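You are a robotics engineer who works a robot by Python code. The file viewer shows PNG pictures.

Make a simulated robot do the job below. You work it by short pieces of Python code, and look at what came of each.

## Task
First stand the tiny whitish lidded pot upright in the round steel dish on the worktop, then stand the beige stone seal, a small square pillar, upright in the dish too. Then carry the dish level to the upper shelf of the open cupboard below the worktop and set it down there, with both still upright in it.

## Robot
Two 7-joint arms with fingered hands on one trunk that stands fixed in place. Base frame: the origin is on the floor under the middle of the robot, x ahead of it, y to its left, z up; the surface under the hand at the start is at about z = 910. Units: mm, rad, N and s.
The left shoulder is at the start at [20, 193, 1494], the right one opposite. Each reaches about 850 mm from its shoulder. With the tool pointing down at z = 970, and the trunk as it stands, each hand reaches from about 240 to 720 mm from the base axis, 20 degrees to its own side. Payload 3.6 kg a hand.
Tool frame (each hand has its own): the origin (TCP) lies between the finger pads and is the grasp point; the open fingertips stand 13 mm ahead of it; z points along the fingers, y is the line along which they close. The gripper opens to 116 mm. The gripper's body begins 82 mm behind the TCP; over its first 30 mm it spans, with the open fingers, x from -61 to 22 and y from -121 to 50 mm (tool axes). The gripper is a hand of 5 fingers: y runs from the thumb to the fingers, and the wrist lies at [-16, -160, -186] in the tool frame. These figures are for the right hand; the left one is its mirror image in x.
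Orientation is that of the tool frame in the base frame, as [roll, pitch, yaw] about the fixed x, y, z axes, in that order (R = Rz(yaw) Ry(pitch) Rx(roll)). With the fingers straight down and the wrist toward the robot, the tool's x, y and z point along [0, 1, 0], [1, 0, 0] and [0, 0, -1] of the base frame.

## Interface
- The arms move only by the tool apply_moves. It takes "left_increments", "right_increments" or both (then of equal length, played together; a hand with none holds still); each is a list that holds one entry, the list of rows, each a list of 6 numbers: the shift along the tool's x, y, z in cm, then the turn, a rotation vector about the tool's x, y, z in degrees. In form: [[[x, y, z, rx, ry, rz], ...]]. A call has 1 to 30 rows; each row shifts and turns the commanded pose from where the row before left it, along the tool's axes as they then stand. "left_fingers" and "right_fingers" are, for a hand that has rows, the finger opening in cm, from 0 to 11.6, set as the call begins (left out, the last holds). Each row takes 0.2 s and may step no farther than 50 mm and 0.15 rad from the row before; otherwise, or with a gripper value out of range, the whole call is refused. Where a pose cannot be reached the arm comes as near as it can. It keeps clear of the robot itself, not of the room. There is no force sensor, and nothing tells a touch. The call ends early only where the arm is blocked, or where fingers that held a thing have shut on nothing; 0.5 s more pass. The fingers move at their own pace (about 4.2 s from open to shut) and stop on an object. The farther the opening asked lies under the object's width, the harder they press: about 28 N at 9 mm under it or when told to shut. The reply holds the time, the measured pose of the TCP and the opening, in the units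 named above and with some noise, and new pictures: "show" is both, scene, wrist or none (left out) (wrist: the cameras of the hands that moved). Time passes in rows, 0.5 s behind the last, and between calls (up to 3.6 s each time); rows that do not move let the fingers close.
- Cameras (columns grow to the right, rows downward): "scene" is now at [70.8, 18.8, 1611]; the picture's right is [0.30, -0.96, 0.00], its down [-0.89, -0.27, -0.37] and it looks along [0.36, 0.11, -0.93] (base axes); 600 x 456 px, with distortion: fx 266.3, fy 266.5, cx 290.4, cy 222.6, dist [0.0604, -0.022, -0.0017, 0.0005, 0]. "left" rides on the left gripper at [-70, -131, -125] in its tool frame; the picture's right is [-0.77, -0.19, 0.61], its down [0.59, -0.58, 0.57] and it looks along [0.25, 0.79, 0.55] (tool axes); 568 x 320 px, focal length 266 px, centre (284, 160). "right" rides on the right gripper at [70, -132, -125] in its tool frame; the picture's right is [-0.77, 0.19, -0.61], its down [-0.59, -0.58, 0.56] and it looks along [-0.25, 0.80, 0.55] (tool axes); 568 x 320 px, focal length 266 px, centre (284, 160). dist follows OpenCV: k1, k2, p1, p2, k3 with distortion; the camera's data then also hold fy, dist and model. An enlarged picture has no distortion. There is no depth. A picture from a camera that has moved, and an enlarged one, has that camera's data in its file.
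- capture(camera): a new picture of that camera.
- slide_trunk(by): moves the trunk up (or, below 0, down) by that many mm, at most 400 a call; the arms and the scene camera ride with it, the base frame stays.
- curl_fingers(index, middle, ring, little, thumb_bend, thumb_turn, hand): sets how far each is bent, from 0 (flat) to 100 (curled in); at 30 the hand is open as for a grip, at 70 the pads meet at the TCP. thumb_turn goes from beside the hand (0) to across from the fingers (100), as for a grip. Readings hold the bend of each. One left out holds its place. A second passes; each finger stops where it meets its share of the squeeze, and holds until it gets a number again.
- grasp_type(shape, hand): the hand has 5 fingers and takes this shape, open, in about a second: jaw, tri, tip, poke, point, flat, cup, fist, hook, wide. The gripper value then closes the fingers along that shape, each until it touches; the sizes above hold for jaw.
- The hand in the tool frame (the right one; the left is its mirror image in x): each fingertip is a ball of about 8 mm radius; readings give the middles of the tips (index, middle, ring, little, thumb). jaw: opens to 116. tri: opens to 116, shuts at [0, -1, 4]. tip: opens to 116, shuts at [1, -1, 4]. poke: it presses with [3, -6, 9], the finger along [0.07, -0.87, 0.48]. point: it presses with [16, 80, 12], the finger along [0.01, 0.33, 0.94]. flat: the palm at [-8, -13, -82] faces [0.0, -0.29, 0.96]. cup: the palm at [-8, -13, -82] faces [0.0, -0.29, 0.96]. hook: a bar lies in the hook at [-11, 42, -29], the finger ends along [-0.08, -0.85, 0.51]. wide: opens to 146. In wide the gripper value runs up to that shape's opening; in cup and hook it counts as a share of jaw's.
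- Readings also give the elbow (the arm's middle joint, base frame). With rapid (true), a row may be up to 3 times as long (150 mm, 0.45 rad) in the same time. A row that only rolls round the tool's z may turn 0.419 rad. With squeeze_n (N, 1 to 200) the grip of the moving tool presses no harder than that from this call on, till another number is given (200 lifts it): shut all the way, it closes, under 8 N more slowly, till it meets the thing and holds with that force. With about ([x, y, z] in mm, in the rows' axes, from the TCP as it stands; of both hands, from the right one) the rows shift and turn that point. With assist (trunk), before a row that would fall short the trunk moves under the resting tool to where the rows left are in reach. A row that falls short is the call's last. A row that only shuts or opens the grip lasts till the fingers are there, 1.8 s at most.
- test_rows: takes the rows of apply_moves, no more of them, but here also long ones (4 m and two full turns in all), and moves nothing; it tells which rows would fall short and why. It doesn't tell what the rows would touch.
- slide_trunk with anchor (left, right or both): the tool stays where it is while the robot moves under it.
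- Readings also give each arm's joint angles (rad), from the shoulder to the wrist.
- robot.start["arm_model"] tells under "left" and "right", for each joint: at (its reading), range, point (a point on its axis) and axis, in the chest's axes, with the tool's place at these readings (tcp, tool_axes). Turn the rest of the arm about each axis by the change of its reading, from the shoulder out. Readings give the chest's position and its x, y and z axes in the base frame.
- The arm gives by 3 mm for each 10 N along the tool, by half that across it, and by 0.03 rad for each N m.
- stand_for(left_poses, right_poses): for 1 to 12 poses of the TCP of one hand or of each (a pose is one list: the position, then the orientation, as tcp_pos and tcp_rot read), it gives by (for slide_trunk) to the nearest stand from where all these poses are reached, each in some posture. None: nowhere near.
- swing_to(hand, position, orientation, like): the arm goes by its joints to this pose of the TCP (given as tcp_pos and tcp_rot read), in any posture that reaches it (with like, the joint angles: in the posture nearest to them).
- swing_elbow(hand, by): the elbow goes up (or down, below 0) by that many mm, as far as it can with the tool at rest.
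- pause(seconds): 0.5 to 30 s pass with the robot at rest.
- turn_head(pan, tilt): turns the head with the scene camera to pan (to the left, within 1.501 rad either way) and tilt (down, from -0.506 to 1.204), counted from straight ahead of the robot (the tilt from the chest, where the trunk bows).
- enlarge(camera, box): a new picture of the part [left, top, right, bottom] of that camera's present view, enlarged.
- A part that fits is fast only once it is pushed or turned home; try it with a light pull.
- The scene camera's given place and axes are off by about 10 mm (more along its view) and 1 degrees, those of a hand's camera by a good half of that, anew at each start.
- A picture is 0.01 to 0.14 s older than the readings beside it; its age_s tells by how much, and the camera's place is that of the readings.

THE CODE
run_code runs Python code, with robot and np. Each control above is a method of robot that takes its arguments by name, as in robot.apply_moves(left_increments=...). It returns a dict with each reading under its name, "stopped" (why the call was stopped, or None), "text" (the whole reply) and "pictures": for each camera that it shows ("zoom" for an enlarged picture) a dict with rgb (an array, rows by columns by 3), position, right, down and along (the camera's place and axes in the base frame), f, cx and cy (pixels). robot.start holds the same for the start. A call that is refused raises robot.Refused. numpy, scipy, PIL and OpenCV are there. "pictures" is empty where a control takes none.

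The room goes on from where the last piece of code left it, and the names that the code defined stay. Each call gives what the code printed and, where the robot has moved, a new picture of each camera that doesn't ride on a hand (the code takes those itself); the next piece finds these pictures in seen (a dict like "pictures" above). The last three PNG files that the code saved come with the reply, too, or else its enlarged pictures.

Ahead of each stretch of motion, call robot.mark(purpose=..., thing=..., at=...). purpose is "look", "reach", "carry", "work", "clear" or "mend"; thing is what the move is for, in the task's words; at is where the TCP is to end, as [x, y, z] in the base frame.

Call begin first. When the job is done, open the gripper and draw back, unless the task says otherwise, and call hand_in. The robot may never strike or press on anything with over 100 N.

Request:
begin()

```text
The code runs in /workdir/runs/start0.
t: 0.0
left_tcp_pos: [464.1, 377.5, 1215.0]
left_tcp_rot: [-3.14, 0.0, 1.569]
left_grip_width: 115.8
left_shape: jaw
left_bend: [30.0, 30.0, 30.0, 30.0, 30.0, 98.0]
left_fingertips: [[-8.7, 65.9, 4.9], [9.9, 65.9, 5.7], [28.2, 66.0, 0.0], [44.4, 66.1, -20.0], [-0.3, -66.8, 4.3]]
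left_joint angles: [-0.038, 0.864, 0.227, 2.056, 0.78, -1.189, 0.236]
left_elbow: [36.8, 432.5, 1296.5]
right_tcp_pos: [590.1, -99.4, 1113.6]
right_tcp_rot: [-3.14, 0.0, 1.571]
right_grip_width: 115.9
right_shape: jaw
right_bend: [30.0, 30.0, 30.0, 30.0, 30.0, 98.0]
right_fingertips: [[8.7, 66.5, 4.8], [-10.1, 66.3, 5.6], [-27.5, 65.7, 0.2], [-44.3, 66.7, -20.2], [-0.5, -66.5, 4.1]]
right_joint angles: [0.627, 0.574, -0.785, 1.651, 0.171, -1.15, 0.991]
right_elbow: [225.0, -324.3, 1289.8]
trunk travel left (down, up): [-687.0, 76.0]
chest position: [1.0, 1.1, 1495.4]
chest axes: [[1.0, 0.0, -0.0018], [0.0, 1.0, -0.0002], [0.0018, 0.0002, 1.0]]
head pan, tilt: [0.3, 1.187]
at 0 s; pictures: scene
```

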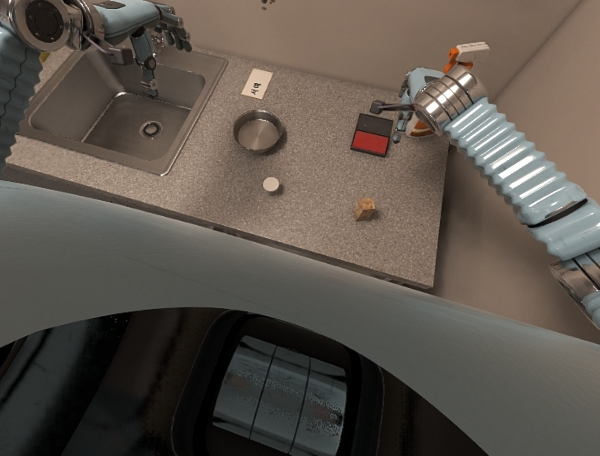

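```python
import numpy as np, json
from PIL import Image
s=robot.start
print({k:(v if k not in('pictures','text') else None) for k,v in s.items()})
p=s['pictures']['scene']
print({k:v for k,v in p.items() if k!='rgb'})
z1=robot.enlarge(camera='scene',box=[210,90,410,242])
Image.fromarray(z1['pictures']['zoom']['rgb']).save('z1.png')
print({k:v for k,v in z1['pictures']['zoom'].items() if k!='rgb'})
l=robot.capture(camera='left'); r=robot.capture(camera='right')
Image.fromarray(l['pictures']['left']['rgb']).save('l.png')
Image.fromarray(r['pictures']['right']['rgb']).save('r.png')
```

```text
{'stopped': None, 'text': None, 't': 0.0, 'left_tcp_pos': [464.1, 377.5, 1215.0], 'left_tcp_rot': [-3.14, 0.0, 1.569], 'left_grip_width': 115.8, 'left_shape': 'jaw', 'left_bend': [30.0, 30.0, 30.0, 30.0, 30.0, 98.0], 'left_fingertips': [[-8.7, 65.9, 4.9], [9.9, 65.9, 5.7], [28.2, 66.0, 0.0], [44.4, 66.1, -20.0], [-0.3, -66.8, 4.3]], 'left_joint angles': [-0.038, 0.864, 0.227, 2.056, 0.78, -1.189, 0.236], 'left_elbow': [36.8, 432.5, 1296.5], 'right_tcp_pos': [590.1, -99.4, 1113.6], 'right_tcp_rot': [-3.14, 0.0, 1.571], 'right_grip_width': 115.9, 'right_shape': 'jaw', 'right_bend': [30.0, 30.0, 30.0, 30.0, 30.0, 98.0], 'right_fingertips': [[8.7, 66.5, 4.8], [-10.1, 66.3, 5.6], [-27.5, 65.7, 0.2], [-44.3, 66.7, -20.2], [-0.5, -66.5, 4.1]], 'right_joint angles': [0.627, 0.574, -0.785, 1.651, 0.171, -1.15, 0.991], 'right_elbow': [225.0, -324.3, 1289.8], 'trunk travel left (down, up)': [-687.0, 76.0], 'chest position': [1.0, 1.1, 1495.4], 'chest axes': [[1.0, 0.0, -0.0018], [0.0, 1.0, -0.0002], [0.0018, 0.0002, 1.0]], 'head pan, tilt': [0.3, 1.187], 'pictures': None, 'arm_model': {'left': {'at': [-0.0384, 0.86376, 0.22707, 2.05687, 0.78016, -1.18909, 0.23492], 'range': [[-1.15192, 2.96706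], [-0.40143, 2.56563], [-2.56563, 2.56563], [0.03491, 2.51327], [-2.86234, 2.86234], [-2.00713, 2.00713], [-3.00197, 3.00197]], 'point': [[19.6, 124.3, 0.1], [18.9, 192.3, 0.2], [15.8, 263.5, -60.6], [37.3, 434.1, -198.3], [130.9, 436.0, -174.2], [303.2, 393.7, -91.4], [344.2, 393.7, -128.1]], 'axis': [[0.0001, -0.9553, -0.2957], [0.9993, 0.0114, -0.0365], [0.0324, -0.7602, 0.6489], [0.2052, -0.6303, -0.7487], [-0.88, 0.216, -0.423], [-0.1554, -0.9725, -0.1732], [-0.7443, -0.0001, 0.6679]], 'slides': [False, False, False, False, False, False, False], 'tcp': [463.7, 377.5, -277.4], 'tool_axes': [[0.0, 1.0, 0.0001], [1.0, 0.0, 0.0017], [0.0017, 0.0001, -1.0]]}, 'right': {'at': [0.62727, 0.57386, -0.7861, 1.65073, 0.17104, -1.1507, 0.99082], 'range': [[-1.15192, 2.96706], [-0.40143, 2.56563], [-2.56563, 2.56563], [0.03491, 2.51327], [-2.86234, 2.86234], [-2.00713, 2.00713], [-3.00197, 3.00197]], 'point': [[19.6, -124.9, 0.1], [31.4, -191.8, 3.7], [84.3, -237.5, -58.5], [227.7, -323.0, -202.3], [304.5, -265.1, -212.2], [429.2, -115.4, -192.7], [470.2, -115.4, -229.4]], 'axis': [[-0.0001, -0.9554, 0.2953], [-0.8095, -0.1733, -0.5609], [0.5652, -0.4887, -0.6647], [0.4606, -0.4815, 0.7457], [0.6371, 0.7643, 0.1], [0.559, -0.5475, 0.6227], [0.7444, 0.0005, -0.6678]], 'slides': [False, False, False, False, False, False, False], 'tcp': [589.7, -99.1, -378.7], 'tool_axes': [[-0.0008, 1.0, -0.0001], [1.0, 0.0008, 0.0018], [0.0018, -0.0001, -1.0]]}}}
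{'position': array([  70.8,   18.8, 1611. ]), 'right': array([ 2.964e-01, -9.551e-01,  1.000e-04]), 'down': array([-0.8856, -0.2749, -0.3744]), 'along': array([ 0.3576,  0.1109, -0.9273]), 'f': 266.3, 'cx': 290.4, 'cy': 222.6, 'fy': 266.5, 'dist': array([ 0.0604, -0.022 , -0.0017,  0.0005,  0.    ]), 'model': 'radial', 'age_s': 0.1}
{'position': array([  70.8,   18.8, 1611. ]), 'right': array([ 2.964e-01, -9.551e-01,  1.000e-04]), 'down': array([-0.8856, -0.2749, -0.3744]), 'along': array([ 0.3576,  0.1109, -0.9273]), 'f': 805.7, 'cx': 242.1, 'cy': 394.5, 'age_s': 0.1}
at 0 s; pictures: z1.png, l.png, r.png
```

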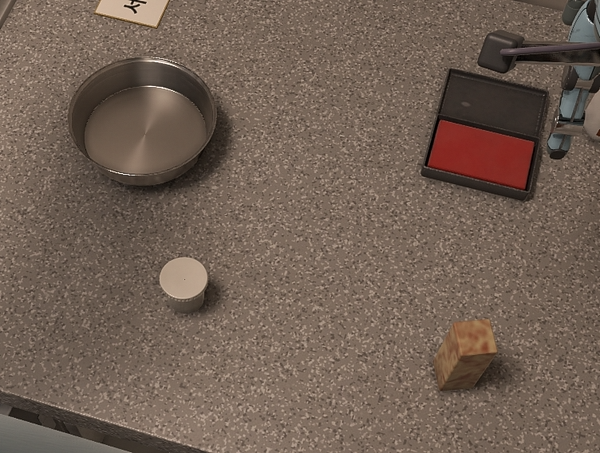

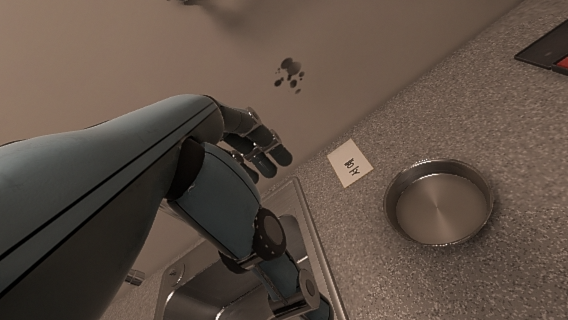

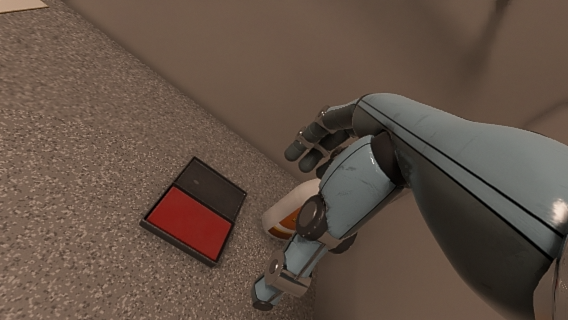

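```python
import cv2
from scipy.spatial.transform import Rotation as Rot
def ray(p,u,v):
    if 'dist' in p and p.get('dist') is not None and np.any(np.array(p['dist'])!=0):
        K=np.array([[p['f'],0,p['cx']],[0,p.get('fy',p['f']),p['cy']],[0,0,1.]])
        x,y=cv2.undistortPoints(np.array([[[u,v]]],float),K,np.array(p['dist'],float))[0,0]
    else:
        x=(u-p['cx'])/p['f']; y=(v-p['cy'])/p['f']
    d=np.array(p['right'])*x+np.array(p['down'])*y+np.array(p['along'])
    return np.array(p['position'],float),d/np.linalg.norm(d)
def hit(p,u,v,z):
    o,d=ray(p,u,v); return o+d*(z-o[2])/d[2]
def proj(p,X):
    X=np.atleast_2d(np.array(X,float))-np.array(p['position'])
    c=np.stack([X@np.array(p['right']),X@np.array(p['down']),X@np.array(p['along'])],1)
    if 'dist' in p and p.get('dist') is not None:
        K=np.array([[p['f'],0,p['cx']],[0,p.get('fy',p['f']),p['cy']],[0,0,1.]])
        return cv2.projectPoints(c,np.zeros(3),np.zeros(3),K,np.array(p['dist'],float))[0][:,0]
    return np.stack([c[:,0]/c[:,2]*p['f']+p['cx'],c[:,1]/c[:,2]*p['f']+p['cy']],1)
def tri(obs):
    A=np.zeros((3,3));b=np.zeros(3)
    for p,u,v in obs:
        o,d=ray(p,u,v);M=np.eye(3)-np.outer(d,d);A+=M;b+=M@o
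    X=np.linalg.solve(A,b)
    return X,[np.linalg.norm(np.cross(X-ray(p,u,v)[0],ray(p,u,v)[1])) for p,u,v in obs]
def zoom(cam,box,name):
    z=robot.enlarge(camera=cam,box=box)['pictures']['zoom']
    Image.fromarray(z['rgb']).save(name); return z
S0=s['pictures']['scene'];L0=l['pictures']['left'];R0=r['pictures']['right']
zd=zoom('scene',[222,100,298,158],'zd.png')
zp=zoom('scene',[247,167,297,205],'zp.png')
zs=zoom('scene',[341,190,391,228],'zs.png')
for z in (zd,zp,zs): print(z['f'],z['cx'],z['cy'],z['rgb'].shape)
for uv in [(0,164),(435,288),(200,222),(449,145),(230,57),(400,95),(167,175)]:
    print(uv,hit(S0,*uv,910))
```

```text
2117.5 539.6 961.3 (453, 600, 3)
3188.5 519.7 662.8 (453, 600, 3)
3188.5 -599.2 388.4 (453, 600, 3)
(0, 164) [262.55734832 985.3487112  910.        ]
(435, 288) [ 278.56991265 -301.42124404  910.        ]
(200, 222) [267.05228703 346.93589688 910.        ]
(449, 145) [ 738.16895197 -294.48516856  910.        ]
(230, 57) [900.77651482 508.91479141 910.        ]
(400, 95) [ 901.62114787 -116.33542109  910.        ]
(167, 175) [378.18269833 503.83600922 910.        ]
at 0 s; pictures: zd.png, zp.png, zs.png
```

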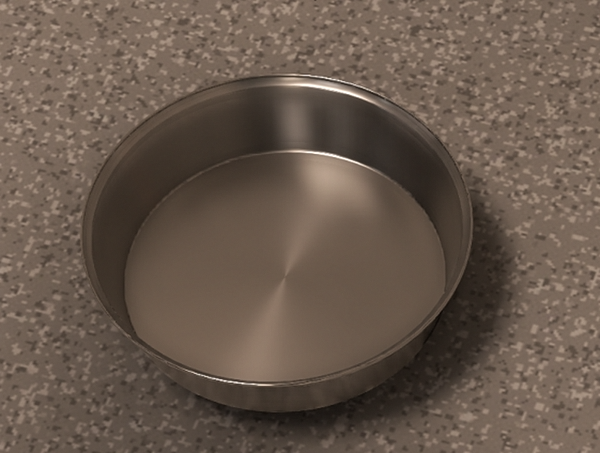

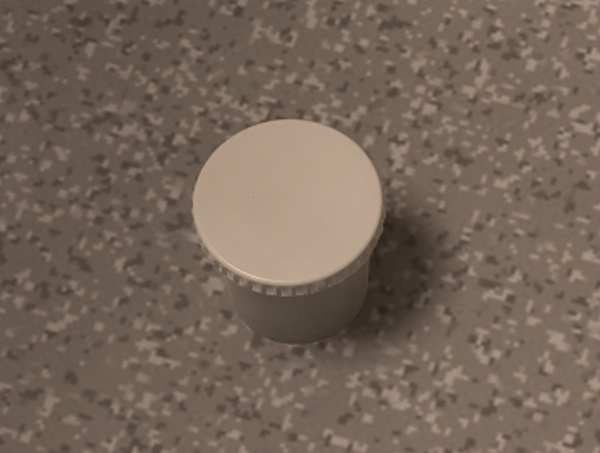

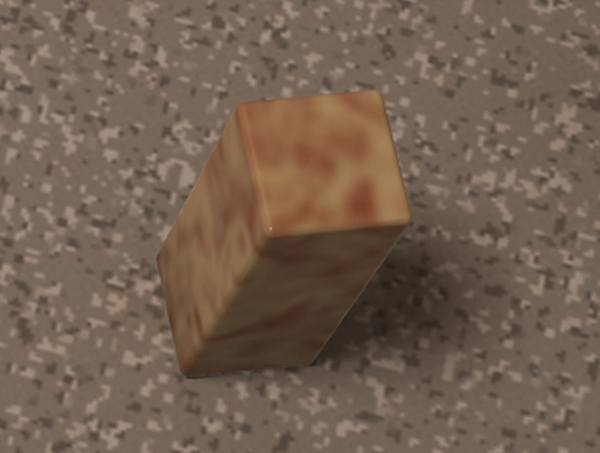

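```python
from scipy.optimize import least_squares
zl=zoom('left',[365,145,515,260],'zl.png')
zr=zoom('right',[120,145,270,275],'zr.png')
zi=zoom('scene',[335,105,411,163],'zi.png')
print(zl['rgb'].shape,zr['rgb'].shape)
# seal
bot=[(156,260),(183,377),(314,364)]
top=[(237,103),(269,237),(412,222),(381,89)]
B=[hit(zs,*b,910) for b in bot];print(np.round(B,1))
for h in (970,980,990,1000):
    print(h,np.round([hit(zs,*t,h)[:2] for t in top],1).tolist())
def circ(P):
    P=np.array(P)[:,:2];A=np.c_[2*P,np.ones(len(P))];c=np.linalg.lstsq(A,(P**2).sum(1),rcond=None)[0]
    r=np.sqrt(c[2]+c[0]**2+c[1]**2);return np.round(c[:2],1),round(r,1),np.round(np.linalg.norm(P-c[:2],axis=1)-r,1)
lid=[(290,119),(194,203),(383,203),(287,283),(222,143),(355,143),(220,258),(355,258)]
for h in (940,950,960): print(h,circ([hit(zp,*t,h) for t in lid]))
print(circ([hit(zp,*t,910) for t in [(237,312),(262,336),(297,344),(335,334),(362,305)]]))
rim=[(285,74),(81,240),(473,225),(270,386),(150,115),(410,112),(130,338),(420,332)]
for h in (940,950,960): print(h,circ([hit(zd,*t,h) for t in rim]))
fl=[(295,151),(125,275),(446,265),(180,185),(400,187),(135,330)]
for h in (910,915): print(h,circ([hit(zd,*t,h) for t in fl]),hit(zd,286,274,h))
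```

```text
(320, 568, 3) (320, 568, 3)
[[ 427.   -61.3  910. ]
 [ 399.   -73.9  910. ]
 [ 411.5 -102.9  910. ]]
970 [[439.9, -63.7], [409.4, -77.1], [422.3, -106.7], [453.0, -93.9]]
980 [[434.1, -62.4], [404.1, -75.6], [416.9, -104.7], [447.0, -92.2]]
990 [[428.4, -61.1], [398.8, -74.1], [411.4, -102.7], [441.0, -90.4]]
1000 [[422.6, -59.8], [393.5, -72.6], [405.9, -100.8], [435.1, -88.7]]
940 (array([427.9, 188. ]), np.float64(22.7), array([-0. ,  0. ,  0.2, -0. ,  0.2, -0.3, -0.2,  0.1]))
950 (array([422.6, 185.5]), np.float64(22.3), array([-0. ,  0. ,  0.2, -0. ,  0.2, -0.3, -0.2,  0.1]))
960 (array([417.3, 182.9]), np.float64(22.0), array([-0. ,  0. ,  0.2, -0. ,  0.2, -0.3, -0.2,  0.1]))
(array([422.2, 185.5]), np.float64(17.1), array([-0. ,  0.1, -0. ,  0. ,  0. ]))
940 (array([600.3, 292.3]), np.float64(77.8), array([ 0. , -0. ,  0.1, -0.1,  0.4, -0.4, -0.2,  0.3]))
950 (array([592.4, 288.3]), np.float64(76.6), array([ 0. , -0. ,  0.1, -0.1,  0.4, -0.4, -0.2,  0.3]))
960 (array([584.5, 284.2]), np.float64(75.4), array([ 0. , -0. ,  0.1, -0.1,  0.4, -0.4, -0.2,  0.3]))
910 (array([599.9, 292.3]), np.float64(65.8), array([-0.1,  0. ,  0.4,  0.4, -0.4, -0.3])) [601.08171422 292.41278401 910.        ]
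915 (array([596.1, 290.4]), np.float64(65.3), array([-0.1,  0. ,  0.4,  0.4, -0.4, -0.3])) [597.29939101 290.46119496 915.        ]
at 0 s; pictures: zl.png, zr.png, zi.png
```

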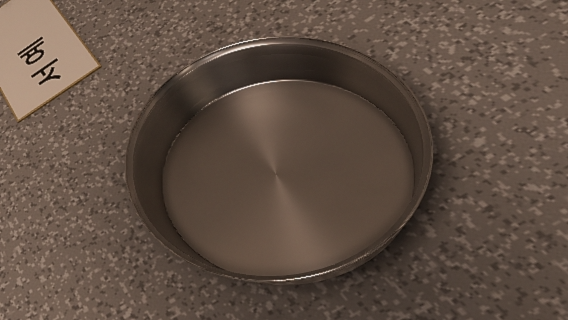

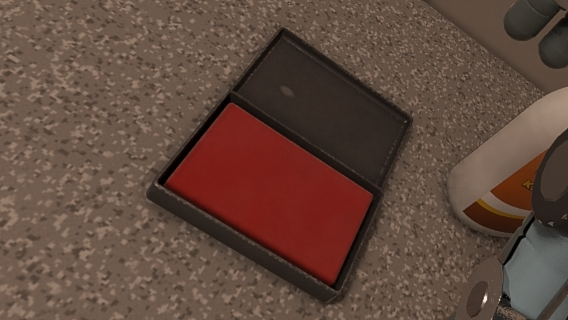

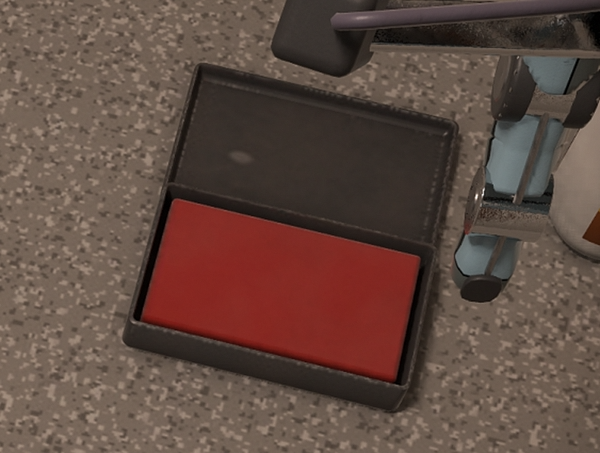

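```python
print({k:v for k,v in zl.items() if k!='rgb'})
riml=[(283,37),(126,170),(433,150),(280,282),(175,74),(390,73),(165,245),(395,237)]
for h in (940,945,950,960): print(h,circ([hit(zl,*t,h) for t in riml]))
for h in (910,915): print(h,hit(zl,276,174,h))
print(tri([(zl,276,174),(zd,286,274)]))
# ink pad corners
for a,b in [((231,102),(174,199)),((373,195),(420,257)),((335,286),(397,380)),((166,184),(143,320))]:
    print(tri([(zr,*a),(zi,*b)]))
zc=zoom('scene',[225,60,291,110],'zc.png')
zcl=zoom('left',[310,130,400,195],'zcl.png')
ze=zoom('scene',[150,180,450,330],'ze.png')
```

```text
{'position': array([ 333. ,  309.1, 1341.2]), 'right': array([-0.1866, -0.7691, -0.6114]), 'down': array([-0.5768,  0.5895, -0.5654]), 'along': array([ 0.7952,  0.2471, -0.5536]), 'f': 740.9, 'cx': -150.1, 'cy': 41.7, 'age_s': 0.081}
940 (array([583.3, 270.5]), np.float64(75.7), array([ 0.1,  0.1,  0.3, -0.1,  0.5, -1.1, -0.7,  0.8]))
945 (array([580.2, 271. ]), np.float64(74.8), array([ 0.1,  0.1,  0.3, -0.1,  0.5, -1.1, -0.7,  0.8]))
950 (array([577.1, 271.5]), np.float64(73.8), array([ 0.1,  0.1,  0.3, -0.1,  0.5, -1.1, -0.7,  0.7]))
960 (array([570.9, 272.4]), np.float64(71.9), array([ 0.1,  0.1,  0.3, -0.1,  0.5, -1. , -0.6,  0.7]))
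910 [583.65307627 270.55062669 910.        ]
915 [580.74661667 270.99762777 915.        ]
(array([559.33770833, 273.6292736 , 959.1293185 ]), [np.float64(3.842991355797272), np.float64(3.842991355797276)])
(array([748.0636125 , -16.35900835, 866.33284192]), [np.float64(7.626595206901509), np.float64(7.62659520690156)])
(array([ 651.62005058, -100.56152422,  981.74659063]), [np.float64(4.313790456733911), np.float64(4.313790456733898)])
(array([ 620.38286453, -109.24194939,  950.73354655]), [np.float64(5.597518993876195), np.float64(5.597518993876164)])
(array([657.76832281, -16.4161805 , 895.83271135]), [np.float64(7.523982958133729), np.float64(7.523982958133722)])
at 0 s; pictures: zc.png, zcl.png, ze.png
```

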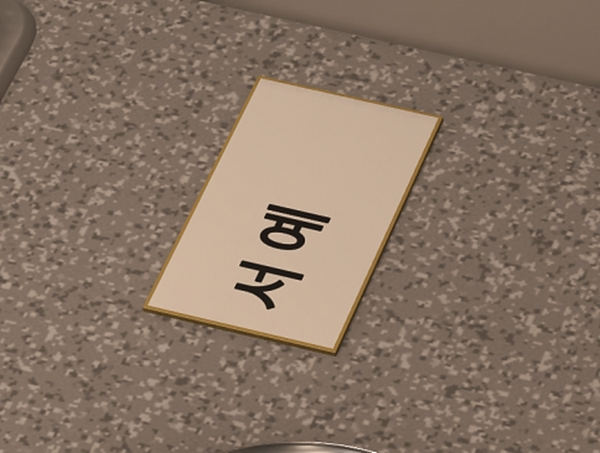

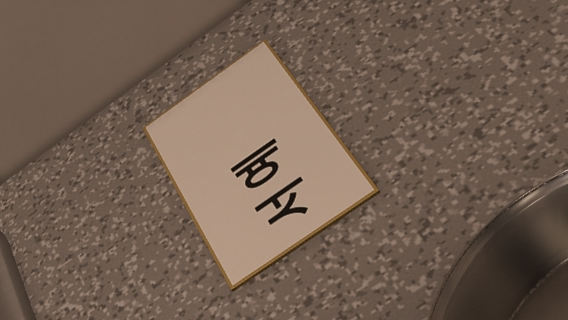

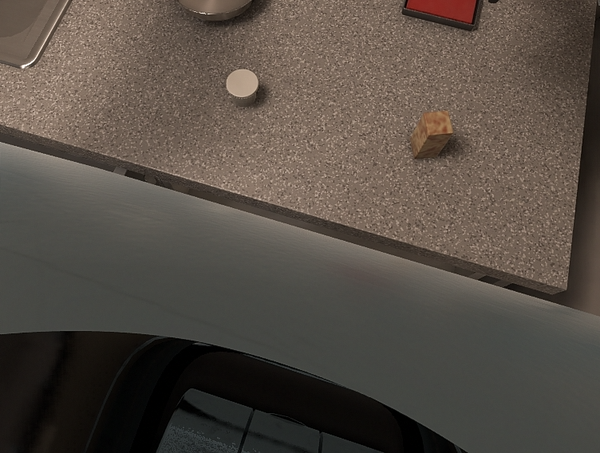

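```python
def zoomb(cam,box,name,g=0.6):
    z=robot.enlarge(camera=cam,box=box)['pictures']['zoom']
    Image.fromarray((255*(z['rgb']/255.)**g).astype(np.uint8)).save(name); return z
e1=zoomb('scene',[180,195,280,271],'e1.png')
e2=zoomb('scene',[350,245,450,321],'e2.png')
e3=zoomb('scene',[0,130,160,250],'e3.png')
```

```text
at 0 s; pictures: e1.png, e2.png, e3.png
```

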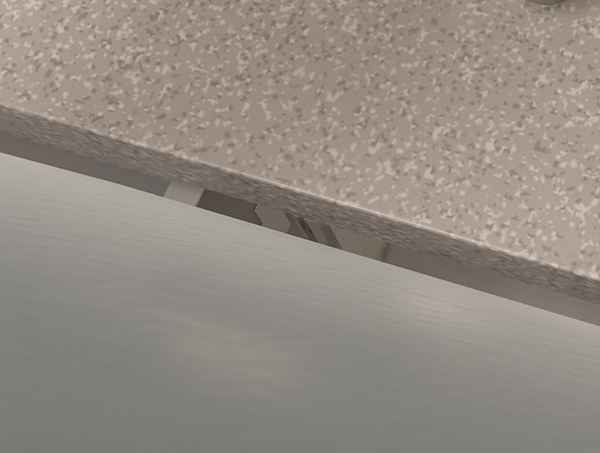

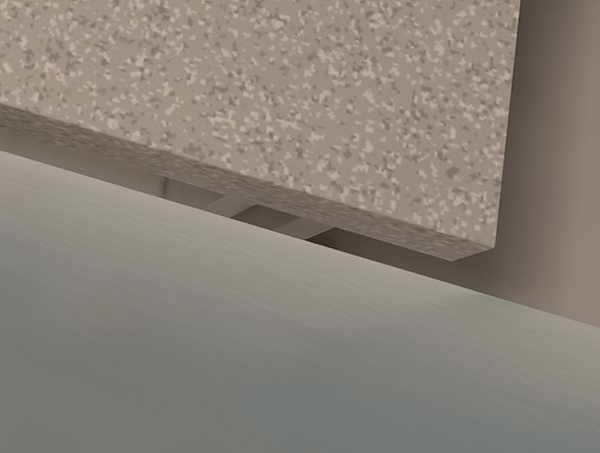

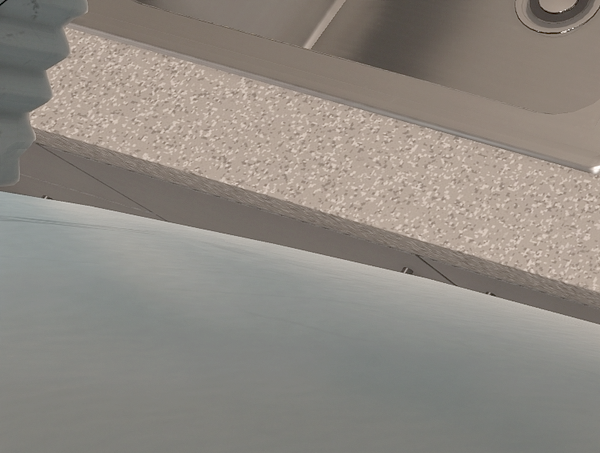

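```python
h1=zoomb('scene',[70,0,210,106],'h1.png',0.7)
h2=zoomb('scene',[360,55,480,146],'h2.png',0.7)
tips=lambda st,h:(Rot.from_euler('xyz',st[h+'_tcp_rot']).apply(st[h+'_fingertips'])+st[h+'_tcp_pos'])
print(proj(h1,tips(s,'left')));print(proj(h2,tips(s,'right')))
print(proj(h2,R0['position']),proj(h1,L0['position']))
print(proj(L0,tips(s,'left')));print(proj(R0,tips(s,'right')))
```

```text
[[537.08836523 226.51239614]
 [502.84863264 220.15944565]
 [464.62636691 201.13542974]
 [417.72158626 153.21099898]
 [394.46260234 418.23562591]]
[[226.6467596  216.26350246]
 [264.49601741 226.50116911]
 [305.1441259  226.69840793]
 [360.88607517 198.86599082]
 [204.85249467 431.61125579]]
[[113.32319004 288.54906278]] [[317.95598648 288.48429638]]
[[281.42375344 155.29848056]
 [266.70267223 167.57708658]
 [248.11967302 175.48332692]
 [220.08661247 173.90175815]
 [312.9763297  305.96059195]]
[[289.06245695 155.89243263]
 [303.81115184 168.44366105]
 [321.36365742 176.47689347]
 [350.26444415 174.52195392]
 [259.98988538 307.51343431]]
at 0 s; pictures: h1.png, h2.png
```

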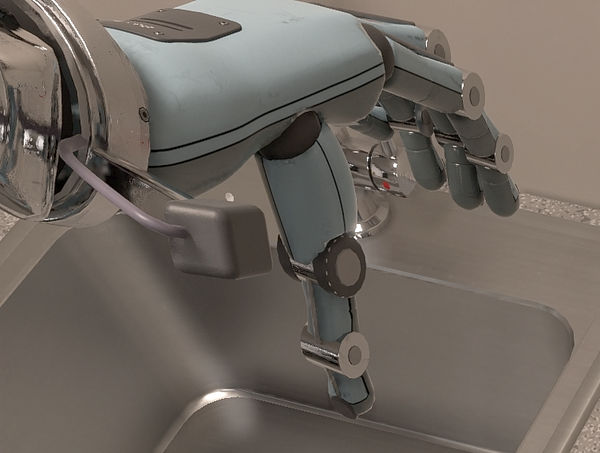

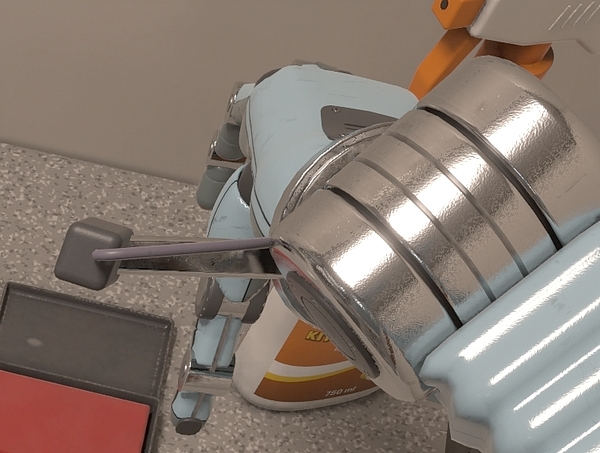

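```python
def rect(p,x0,x1,y0,y1,z=910,res=1.0):
    xs=np.arange(x1,x0,-res);ys=np.arange(y1,y0,-res)
    Xg,Yg=np.meshgrid(xs,ys,indexing='ij')
    uv=proj(p,np.c_[Xg.ravel(),Yg.ravel(),np.full(Xg.size,z)]).reshape(Xg.shape+(2,)).astype(np.float32)
    im=cv2.remap(p['rgb'],uv[...,0],uv[...,1],cv2.INTER_LINEAR)
    h,w=p['rgb'].shape[:2]
    m=(uv[...,0]>1)&(uv[...,0]<w-2)&(uv[...,1]>1)&(uv[...,1]<h-2)
    m&=((np.stack([Xg,Yg,np.full_like(Xg,z)],-1)-p['position'])@np.array(p['along'])>0)
    return im,m,xs,ys
def hp(im):
    g=cv2.cvtColor(im,cv2.COLOR_RGB2GRAY).astype(np.float32)
    b=cv2.GaussianBlur(g,(0,0),5)
    return np.clip((cv2.GaussianBlur(g,(0,0),0.8)-b)/(b+5),-.25,.25)
def match(pa,pb,box,z=910,W=20,S=40,step=25,thr=0.55):
    a,ma,xs,ys=rect(pa,*box,z);b,mb,_,_=rect(pb,*box,z)
    A,B=hp(a),hp(b);B[~mb]=0;out=[]
    for i in range(W+S,len(xs)-W-S,step):
        for j in range(W+S,len(ys)-W-S,step):
            if not ma[i-W:i+W+1,j-W:j+W+1].all(): continue
            c=cv2.matchTemplate(B[i-W-S:i+W+S+1,j-W-S:j+W+S+1],A[i-W:i+W+1,j-W:j+W+1],cv2.TM_CCOEFF_NORMED)
            c=np.nan_to_num(c)
            k=np.unravel_index(c.argmax(),c.shape)
            if c[k]<thr or min(k)==0 or max(k)==2*S: continue
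            if not mb[i+k[0]-S-W:i+k[0]-S+W+1,j+k[1]-S-W:j+k[1]-S+W+1].all(): continue
            sub=lambda l,m,r:0.5*(l-r)/(l-2*m+r)
            di=k[0]-S+sub(*c[k[0]-1:k[0]+2,k[1]]);dj=k[1]-S+sub(*c[k[0],k[1]-1:k[1]+2])
            Pa=[xs[i],ys[j],z];Pb=[xs[i]-di,ys[j]-dj,z]
            out.append((proj(pa,Pa)[0],proj(pb,Pb)[0],Pa,(-di,-dj),c[k]))
    return out
def Z(cam,box): return robot.enlarge(camera=cam,box=box)['pictures']['zoom']
SZ=[Z('scene',b) for b in ([190,60,310,151],[280,70,400,161],[170,130,290,221],[270,140,390,231],[330,170,450,261],[220,180,340,271])]
LZ=[Z('left',b) for b in ([320,180,568,320],[320,60,568,200])]
RZ=[Z('right',b) for b in ([0,160,284,320],[0,10,284,170])]
M=[]
for nm,HZ,box in (('left',LZ,(330,930,-100,520)),('right',RZ,(450,950,-250,450))):
    for hz in HZ:
        for sz in SZ:
            m=match(hz,sz,box)
            if m:
                d=np.array([x[3] for x in m]);print(nm,len(m),np.round(np.median(d,0),1),np.round(d.std(0),1))
            M+=[(nm,hz,x[0],'scene',sz,x[1]) for x in m]
Image.fromarray(LZ[0]['rgb']).save('a.png')
```

```text
left 38 [13.2 20.8] [8.3 2.1]
left 28 [10.6 17. ] [4.1 3.1]
left 1 [12.2 12.8] [0. 0.]
left 72 [19.4 17.5] [2.3 3.1]
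left 89 [20.8 11.9] [3.  2.3]
left 2 [14.2 11.9] [0.1 0.4]
right 38 [ 2.3 15.5] [3.6 6.6]
right 23 [-3.1 15.5] [2.5 8.3]
right 22 [ 3.1 27.9] [1.8 1.8]
right 83 [ 3.8 22.2] [2.3 3.1]
at 0 s; pictures: a.png
```

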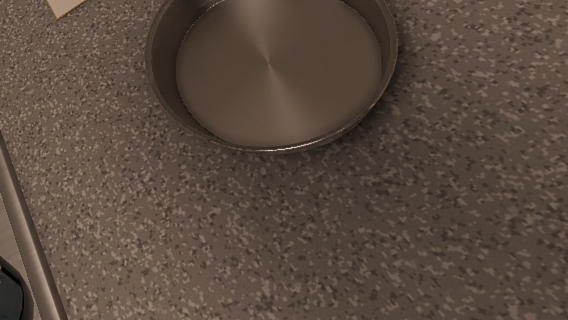

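```python
from PIL import ImageDraw
def draw(p,pts,name,rad=None,g=0.7,lines=None):
    im=Image.fromarray((255*(p['rgb']/255.)**g).astype(np.uint8));d=ImageDraw.Draw(im)
    for X in pts:
        u,v=proj(p,X)[0]
        rr=2 if rad is None else rad*p['f']/((np.array(X)-p['position'])@p['along'])
        d.ellipse([u-rr,v-rr,u+rr,v+rr],outline=(0,255,0))
    for L in (lines or []):
        d.line([tuple(x) for x in proj(p,L)],fill=(255,255,0))
    if name: im.save(name)
    return im
fl_=Z('left',[190,95,390,320]);fr_=Z('right',[180,95,380,320])
h3=Z('scene',[125,5,215,105])
draw(fl_,tips(s,'left'),'a.png',8);draw(fr_,tips(s,'right'),'b.png',8);draw(h3,tips(s,'left'),'c.png',8)
```

```text
at 0 s; pictures: a.png, b.png, c.png
```

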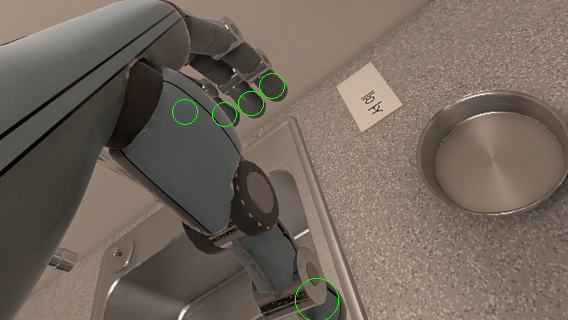

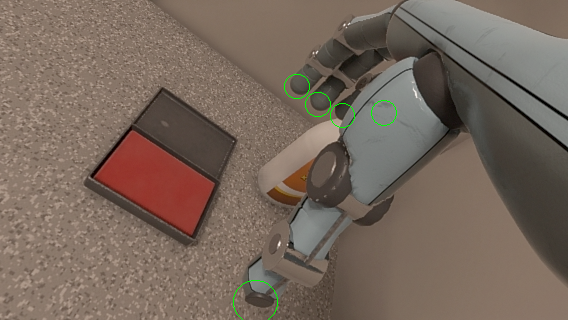

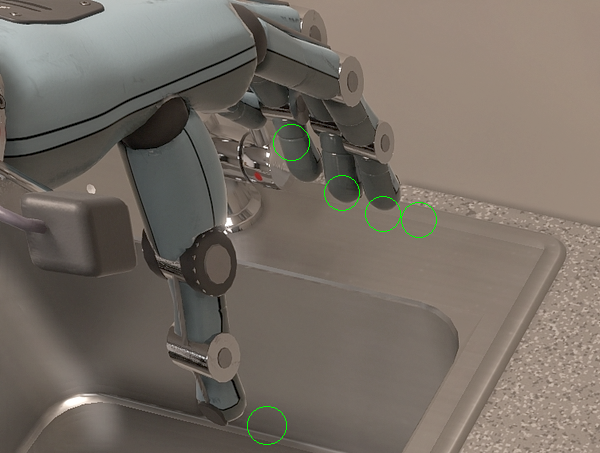

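```python
fl2=Z('left',[210,120,330,188]);fr2=Z('right',[245,120,365,188])
fl3=Z('left',[260,252,380,320]);fr3=Z('right',[205,252,325,320])
def grid(ims,name,cols=2):
    w,h=ims[0].size;rows=(len(ims)+cols-1)//cols
    G=Image.new('RGB',(w*cols,h*rows))
    for i,im in enumerate(ims): G.paste(im,((i%cols)*w,(i//cols)*h))
    G.save(name)
draw(fl2,tips(s,'left'),'a.png',8);draw(fr2,tips(s,'right'),'b.png',8)
grid([draw(fr3,tips(s,'right'),None,8),draw(fl3,tips(s,'left'),None,8)],'c.png',1)
```

```text
at 0 s; pictures: a.png, b.png, c.png
```

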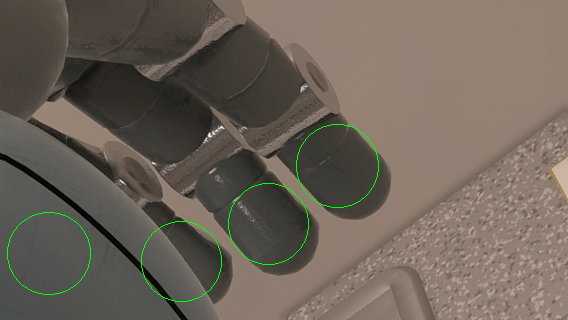

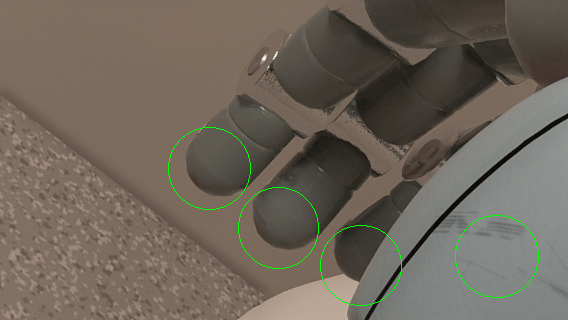

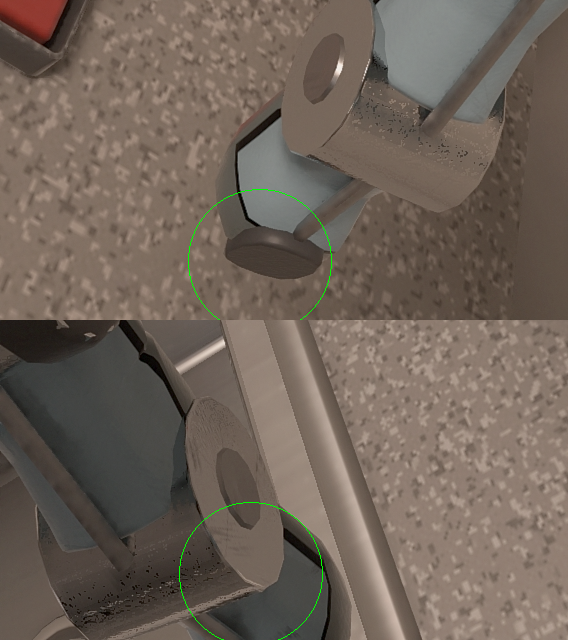

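```python
CAMS=['scene','left','right']
def corr(p,c):
    R=np.array([p['right'],p['down'],p['along']],float).T
    U,_,Vt=np.linalg.svd(R);R=U@Vt
    q=dict(p);q['position']=np.array(p['position'])+R@c[:3]
    R2=R@Rot.from_rotvec(c[3:6]).as_matrix()
    q['right'],q['down'],q['along']=R2.T
    return q
TL,TR=tips(s,'left'),tips(s,'right')
KP=[('left',fl2,(352,180),TL[0],1.2),('left',fl2,(282,238),TL[1],1.2),('left',fl3,(277,278),TL[4],2.0),
    ('right',fr2,(223,159),TR[0],1.2),('right',fr2,(288,213),TR[1],1.2),('right',fr3,(285,195),TR[4],2.5),
    ('scene',h3,(382,192),TL[0],1.5),('scene',h3,(344,187),TL[1],1.5),('scene',h3,(305,166),TL[2],1.5),('scene',h3,(224,404),TL[4],2.5),
    ('scene',h2,(211,194),TR[0],2.0),('scene',h2,(192,408),TR[4],2.5)]
def rays(p,uv):
    uv=np.array(uv,float)
    d=np.outer((uv[:,0]-p['cx'])/p['f'],p['right'])+np.outer((uv[:,1]-p['cy'])/p['f'],p['down'])+p['along']
    return d
def hits(p,uv,z):
    d=rays(p,uv);return p['position']+d*((z-p['position'][2])/d[:,2])[:,None]
def group(M):
    G={}
    for a,pa,ua,b,pb,ub in M:
        g=G.setdefault((id(pa),id(pb)),[a,pa,[],b,pb,[]]);g[2].append(ua);g[5].append(ub)
    return list(G.values())
def solve(M,KP,zs=4,sig=0.8):
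    G=group(M)
    def f(x):
        C={n:x[6*i:6*i+6]*[1,1,1,1e-3,1e-3,1e-3] for i,n in enumerate(CAMS)};z=910+x[18]
        r=[x[0:3]/[6,6,10],x[3:6]/12,x[6:9]/[3.5,3.5,6],x[9:12]/7,x[12:15]/[3.5,3.5,6],x[15:18]/7,[x[18]/zs]]
        for n,p,uv,X,sg in KP:
            q=corr(p,C[n]);r.append((proj(q,X)[0]-uv)*((X-q['position'])@q['along'])/q['f']/sg)
        for a,pa,ua,b,pb,ub in G:
            r.append(((hits(corr(pa,C[a]),ua,z)-hits(corr(pb,C[b]),ub,z))[:,:2]/sig).ravel())
        return np.concatenate(r)
    R_=least_squares(f,np.zeros(19),loss='soft_l1',f_scale=2)
    x=R_.x;sd=np.sqrt(np.diag(np.linalg.inv(R_.jac.T@R_.jac)))
    print(np.round(x[:18].reshape(3,6),1),910+x[18]);print(np.round(sd,1))
    n=19+2*len(KP);print('kp',np.round(R_.fun[19:n],1),'med mm',np.median(abs(R_.fun[n:]))*sig)
    return {n:x[6*i:6*i+6]*[1,1,1,1e-3,1e-3,1e-3] for i,n in enumerate(CAMS)},910+x[18]
np.set_printoptions(suppress=True,linewidth=150)
C,ZT=solve(M,KP)
def report():
    sc=lambda p:corr(p,C['scene'])
    print('seal bottom',np.round([hit(sc(zs),*b,ZT)[:2] for b in bot],1).tolist())
    for h in (76,80): print(h,np.round([hit(sc(zs),*t,ZT+h)[:2] for t in top],1).tolist(),np.round(np.mean([hit(sc(zs),*t,ZT+h)[:2] for t in top],0),1))
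    for h in (38,42): print('lid',h,circ([hit(sc(zp),*t,ZT+h) for t in lid])[:2])
    print('potbase',circ([hit(sc(zp),*t,ZT) for t in [(237,312),(262,336),(297,344),(335,334),(362,305)]])[:2])
    for h in (30,35,40): print('rim',h,circ([hit(sc(zd),*t,ZT+h) for t in rim])[:2],circ([hit(corr(zl,C['left']),*t,ZT+h) for t in riml])[:2])
    for h in (2,6,10): print('floor',h,circ([hit(sc(zd),*t,ZT+h) for t in fl])[:2],hit(sc(zd),286,274,ZT+h))
    for p,uv in [(e1,(0,103)),(e1,(600,277)),(e2,(0,101)),(e2,(495,247)),(e3,(35,127)),(e3,(600,291))]: print('edge',np.round(hit(sc(p),*uv,ZT),1))
report()
```

```text
[[  5.7   1.9  16.4  -2.7   3.4   7. ]
 [ -4.2  -3.5  -2.7   4.3   6.4  -5.3]
 [ -1.3   1.5 -21.2   0.8  -8.1  -0. ]] 921.5145059169349
[2.3 1.5 1.4 1.9 2.2 2.5 0.9 1.  2.  2.5 2.4 1.6 1.  0.8 2.6 2.2 2.8 1.7 3.4]
kp [-0.2  1.6 -0.1  1.4 -0.2  0.1  0.1  0.9 -0.1  1.1  0.6 -1.8  0.2 -0.3  0.2 -0.8 -0.8 -0.8  0.  -0.4  2.2 -1.1  1.3  0.2] med mm 0.15354898489457014
seal bottom [[416.3, -65.8], [389.4, -77.6], [401.2, -105.6]]
76 [[418.3, -65.6], [389.8, -77.9], [401.7, -105.5], [430.2, -93.8]] [410.  -85.7]
80 [[416.0, -65.0], [387.7, -77.3], [399.5, -104.7], [427.9, -93.1]] [407.8 -85. ]
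lid 38 (array([414.1, 171.2]), np.float64(21.4))
lid 42 (array([412. , 170.2]), np.float64(21.3))
potbase (array([413.5, 171.1]), np.float64(16.4))
rim 30 (array([583.7, 271.6]), np.float64(74.3)) (array([581.2, 267.1]), np.float64(74.8))
rim 35 (array([579.7, 269.6]), np.float64(73.7)) (array([578. , 267.6]), np.float64(73.9))
rim 40 (array([575.8, 267.6]), np.float64(73.2)) (array([574.9, 268.2]), np.float64(72.9))
floor 2 (array([582.6, 271.2]), np.float64(62.9)) [583.9051085  271.36188932 923.51450592]
floor 6 (array([579.6, 269.7]), np.float64(62.5)) [580.88366987 269.83284003 927.51450592]
floor 10 (array([576.6, 268.2]), np.float64(62.1)) [577.86223124 268.30379074 931.51450592]
edge [276.3 392.7 921.5]
edge [276.2 101.3 921.5]
edge [274.9 -81.8 921.5]
edge [ 273.9 -291.   921.5]
edge [277.1 924.  921.5]
edge [276.7 441.2 921.5]
at 0 s; pictures: none, as the robot has not moved
```

```python
sc=lambda p:corr(p,C['scene'])
def hitx(p,u,v,x):
    o,d=ray(p,u,v); return o+d*(x-o[0])/d[0]
print('thick',hitx(sc(e2),452,261,274))
for x in (295,305,315):
    print(x,[np.round(hitx(sc(e2),*uv,x)[1:]).tolist() for uv in [(335,228),(305,240),(300,217),(275,231),(257,205),(230,218),(228,196),(200,209)]])
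    print(x,[np.round(hitx(sc(e1),*uv,x)[1:]).tolist() for uv in [(170,181),(163,196),(204,190),(196,206),(257,204),(262,225),(287,212),(305,238),(328,225),(340,248)]])
for z in (700,600,500,400):
    print(z,np.round(hit(sc(e1),385,255,z)),np.round(hit(sc(e2),163,190,z)))
e4=zoomb('scene',[200,212,256,246],'e4.png',0.5)
e5=zoomb('scene',[365,262,415,296],'e5.png',0.5)
```

```text
thick [ 274.         -291.63434116  881.72256333]
295 [[-269.0, 804.0], [-268.0, 766.0], [-251.0, 805.0], [-253.0, 766.0], [-230.0, 804.0], [-230.0, 766.0], [-216.0, 805.0], [-214.0, 766.0]]
295 [[351.0, 807.0], [365.0, 773.0], [331.0, 809.0], [346.0, 772.0], [300.0, 811.0], [307.0, 773.0], [283.0, 813.0], [282.0, 772.0], [260.0, 811.0], [261.0, 773.0]]
305 [[-282.0, 768.0], [-281.0, 728.0], [-263.0, 769.0], [-265.0, 728.0], [-241.0, 768.0], [-241.0, 728.0], [-226.0, 769.0], [-225.0, 728.0]]
305 [[366.0, 771.0], [381.0, 735.0], [345.0, 773.0], [361.0, 735.0], [313.0, 775.0], [320.0, 735.0], [295.0, 777.0], [294.0, 735.0], [272.0, 775.0], [272.0, 735.0]]
315 [[-295.0, 731.0], [-294.0, 690.0], [-275.0, 733.0], [-277.0, 690.0], [-253.0, 732.0], [-252.0, 690.0], [-237.0, 733.0], [-235.0, 690.0]]
315 [[382.0, 735.0], [398.0, 698.0], [360.0, 737.0], [376.0, 697.0], [326.0, 739.0], [333.0, 698.0], [307.0, 741.0], [306.0, 697.0], [283.0, 739.0], [284.0, 697.0]]
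700 [318. 256. 700.] [ 317. -211.  700.]
600 [345. 283. 600.] [ 344. -236.  600.]
500 [372. 310. 500.] [ 371. -262.  500.]
400 [399. 337. 400.] [ 397. -287.  400.]
at 0 s; pictures: e4.png, e5.png
```

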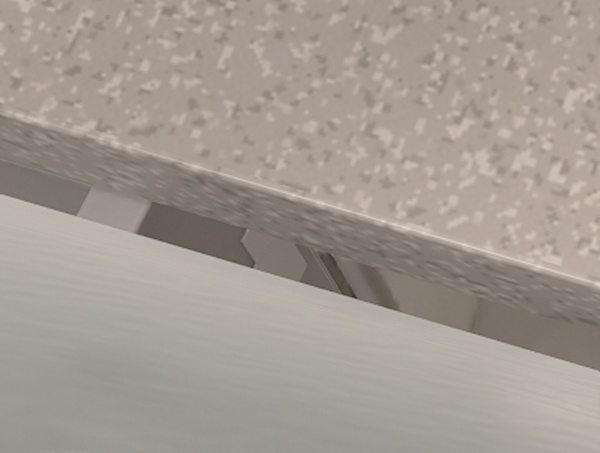

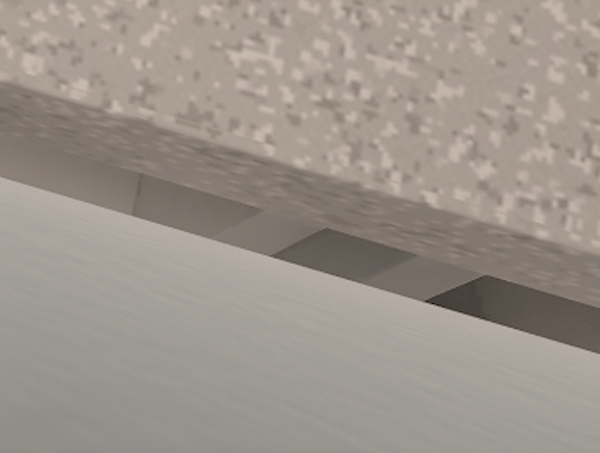

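```python
for uv in [(92,187),(77,215),(152,204),(137,231)]: print(np.round(hit(sc(e4),*uv,875),1))
ST=dict(s)
RD=np.array([[0,1,0],[1,0,0],[0,0,-1.]]).T
def ori(yaw=0,tilt=0,roll=0):
    # yaw about base z (deg), tilt: fingers swung forward, roll: about the forward axis
    return (Rot.from_euler('z',yaw,degrees=True)*Rot.from_euler('x',roll,degrees=True)*Rot.from_euler('y',-tilt,degrees=True)*Rot.from_matrix(RD))
def pose(h,st=None):
    st=st or ST
    return np.array(st[h+'_tcp_pos'],float),Rot.from_euler('xyz',st[h+'_tcp_rot'])
def torows(P):
    out=[]
    for (p0,R0_),(p1,R1_) in zip(P[:-1],P[1:]):
        out.append(list(map(float,np.r_[R0_.inv().apply(np.array(p1,float)-p0)/10,(R0_.inv()*R1_).as_rotvec(degrees=True)])))
    return out
def test(h,W):
    P=[pose(h)]+[(np.array(p,float),R) for p,R in W]
    return robot.test_rows(**{h+'_increments':[torows(P)]})
def stand(h,W):
    return robot.stand_for(**{h+'_poses':[list(map(float,np.r_[p,R.as_euler('xyz')])) for p,R in W]})
import time
t0=time.time()
print(test('left',[([413,171,950],ori(0))]))
print(stand('left',[([340,50,720],ori(-45,30))]))
print(stand('right',[([340,0,720],ori(45,30))]))
print(stand('right',[([530,220,940],ori(45,30))]))
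print(test('left',[([200,150,1000],ori(-70,30)),([200,150,850],ori(-70,30))])['text'])
print(time.time()-t0)
```

```text
[276.5 321.  875. ]
[267.9 321.7 875. ]
[276.6 303.7 875. ]
[268.3 304.5 875. ]
{'stopped': None, 'text': 'every row is in reach\nleft fingertips at the last pose, as now bent (base frame): [[480.0, 162.0, 946.0], [480.0, 181.0, 946.0], [480.0, 199.0, 951.0], [480.0, 215.0, 971.0], [347.0, 171.0, 947.0]]', 'every row is in reach': '', 'left fingertips at the last pose, as now bent (base frame)': [[480.0, 162.0, 946.0], [480.0, 181.0, 946.0], [480.0, 199.0, 951.0], [480.0, 215.0, 971.0], [347.0, 171.0, 947.0]], 'pictures': {}}
{'stopped': None, 'text': 'by: -300.0', 'by': -300.0, 'pictures': {}}
{'stopped': None, 'text': 'by: -300.0', 'by': -300.0, 'pictures': {}}
{'stopped': None, 'text': 'by: -300.0', 'by': -300.0, 'pictures': {}}
every row is in reach
left fingertips at the last pose, as now bent (base frame): [[213.0, 91.0, 879.0], [231.0, 97.0, 879.0], [247.0, 106.0, 883.0], [258.0, 121.0, 901.0], [182.0, 202.0, 813.0]]
0.3632831573486328
at 0 s; pictures: scene
```

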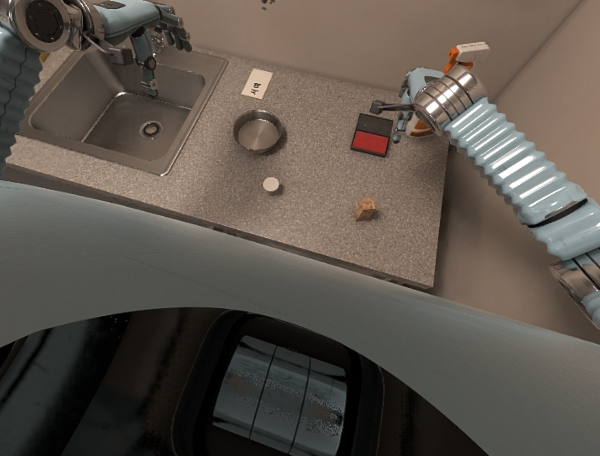

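```python
for z in (1050,950,850):
    for x in (180,140,100,60,20):
        t=test('right',[([300,-150,z+50],ori(60,10)),([250,0,z],ori(90,0)),([x,0,z],ori(90,0))])['text']
        print(z,x,t.split('\nright fingertips')[0][:400])
```

```text
1050 180 every row is in reach
1050 140 every row is in reach
1050 100 every row is in reach
1050 60 right hand would fall short: row 3 (row 3: the arm would meet the robot's body; short by 27.0 mm and 0.0 rad; the last pose is in reach with the trunk moved by -600.0 mm; with assist the robot looks for a place from which the rows are in reach)
1050 20 right hand would fall short: row 3 (row 3: the arm would meet the robot's body; short by 66.0 mm and 0.0 rad; the last pose is in reach with the trunk moved by -550.0 mm; with assist the robot looks for a place from which the rows are in reach)
950 180 every row is in reach
950 140 every row is in reach
950 100 every row is in reach
950 60 right hand would fall short: row 3 (row 3: the arm would meet the robot's body; short by 33.0 mm and 0.0 rad; the last pose is in reach with the trunk moved by -650.0 mm; with assist the robot looks for a place from which the rows are in reach)
950 20 right hand would fall short: row 3 (row 3: the arm would meet the robot's body; short by 72.0 mm and 0.0 rad; the last pose is in reach with the trunk moved by -600.0 mm; with assist the robot looks for a place from which the rows are in reach)
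850 180 every row is in reach
850 140 every row is in reach
850 100 right hand would fall short: row 3 (row 3: the arm would meet the robot's body; short by 21.0 mm and 0.0 rad; the last pose is in reach with the trunk moved by -100.0 mm; with assist the robot looks for a place from which the rows are in reach)
850 60 right hand would fall short: row 3 (row 3: the arm would meet the robot's body; short by 61.0 mm and 0.0 rad; no clear posture reaches the last pose from here; with assist the robot looks for a place from which the rows are in reach)
850 20 right hand would fall short: row 3 (row 3: the arm would meet the robot's body; short by 100.0 mm and 0.0 rad; the last pose is in reach with the trunk moved by -650.0 mm; with assist the robot looks for a place from which the rows are in reach)
at 0 s; pictures: scene
```

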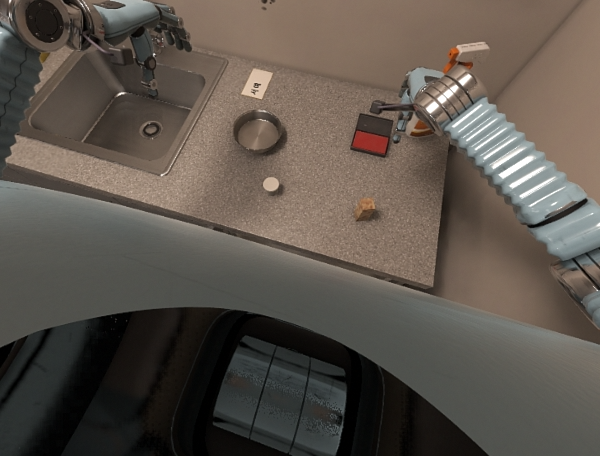

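```python
print('bottle base',[np.round(hit(sc(h2),*uv,ZT)[:2]).tolist() for uv in [(237,390),(270,409),(320,408),(375,392)]])
print('bottle base r',[np.round(hit(corr(zr,C['right']),*uv,ZT)[:2]).tolist() for uv in [(448,185),(460,220),(500,238)]])
for x in (700,740,780): print(x,[np.round(hitx(sc(h2),*uv,x)).tolist() for uv in [(415,90),(450,5),(590,40)]])
pl,Rl=pose('left')
def hitplane(p,u,v,P0,n):
    o,d=ray(p,u,v);return o+d*((P0-o)@n)/(d@n)
for nm,uv,xx in [('PIP',(350,80),-22),('DIP',(385,143),-19),('tip',(382,192),-9),('MCP',(255,35),-20),('tMCP',(218,258),-16),('tIP',(224,358),-11),('ttip',(224,404),0),('CMC',(155,125),-10)]:
    X=hitplane(sc(h3),*uv,pl+Rl.apply([xx,0,0]),Rl.apply([1,0,0]));print(nm,np.round(Rl.inv().apply(X-pl)))
print(stand('right',[([409,-85,985],ori(23)),([580,269,990],ori(45)),([580,269,1060],ori(45))]))
for yw in (20,30,45,60):
  print(yw,stand('right',[([580-68*np.cos(np.radians(yw)),269-68*np.sin(np.radians(yw)),940],ori(yw,30))])['by'],stand('right',[([580,269,990],ori(yw)),([580,269,1060],ori(yw))])['by'],stand('right',[([580,269,990],ori(yw,15)),([580,269,1060],ori(yw,15))])['by'])
print(stand('left',[([409,-85,985],ori(-67)),([580,269,990],ori(-45)),([580,269,1060],ori(-45))]))
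```

```text
bottle base [[718.0, -165.0], [709.0, -186.0], [719.0, -215.0], [741.0, -246.0]]
bottle base r [[729.0, -161.0], [710.0, -177.0], [716.0, -210.0]]
700 [[700.0, -160.0, 1145.0], [700.0, -154.0, 1185.0], [700.0, -215.0, 1182.0]]
740 [[740.0, -171.0, 1116.0], [740.0, -165.0, 1159.0], [740.0, -229.0, 1156.0]]
780 [[780.0, -182.0, 1087.0], [780.0, -176.0, 1133.0], [780.0, -244.0, 1129.0]]
PIP [-22.  53. -52.]
DIP [-19.  65. -19.]
tip [-9. 65.  5.]
MCP [-20.  13. -91.]
tMCP [-16. -49. -49.]
tIP [-11. -65. -18.]
ttip [  0. -67.   5.]
CMC [-10. -41. -92.]
{'stopped': None, 'text': 'by: -500.0', 'by': -500.0, 'pictures': {}}
20 -300.0 -400.0 -400.0
30 -300.0 -400.0 -400.0
45 -300.0 -400.0 -400.0
60 -300.0 -400.0 -400.0
{'stopped': None, 'text': 'by: -400.0', 'by': -400.0, 'pictures': {}}
at 0 s; pictures: scene
```

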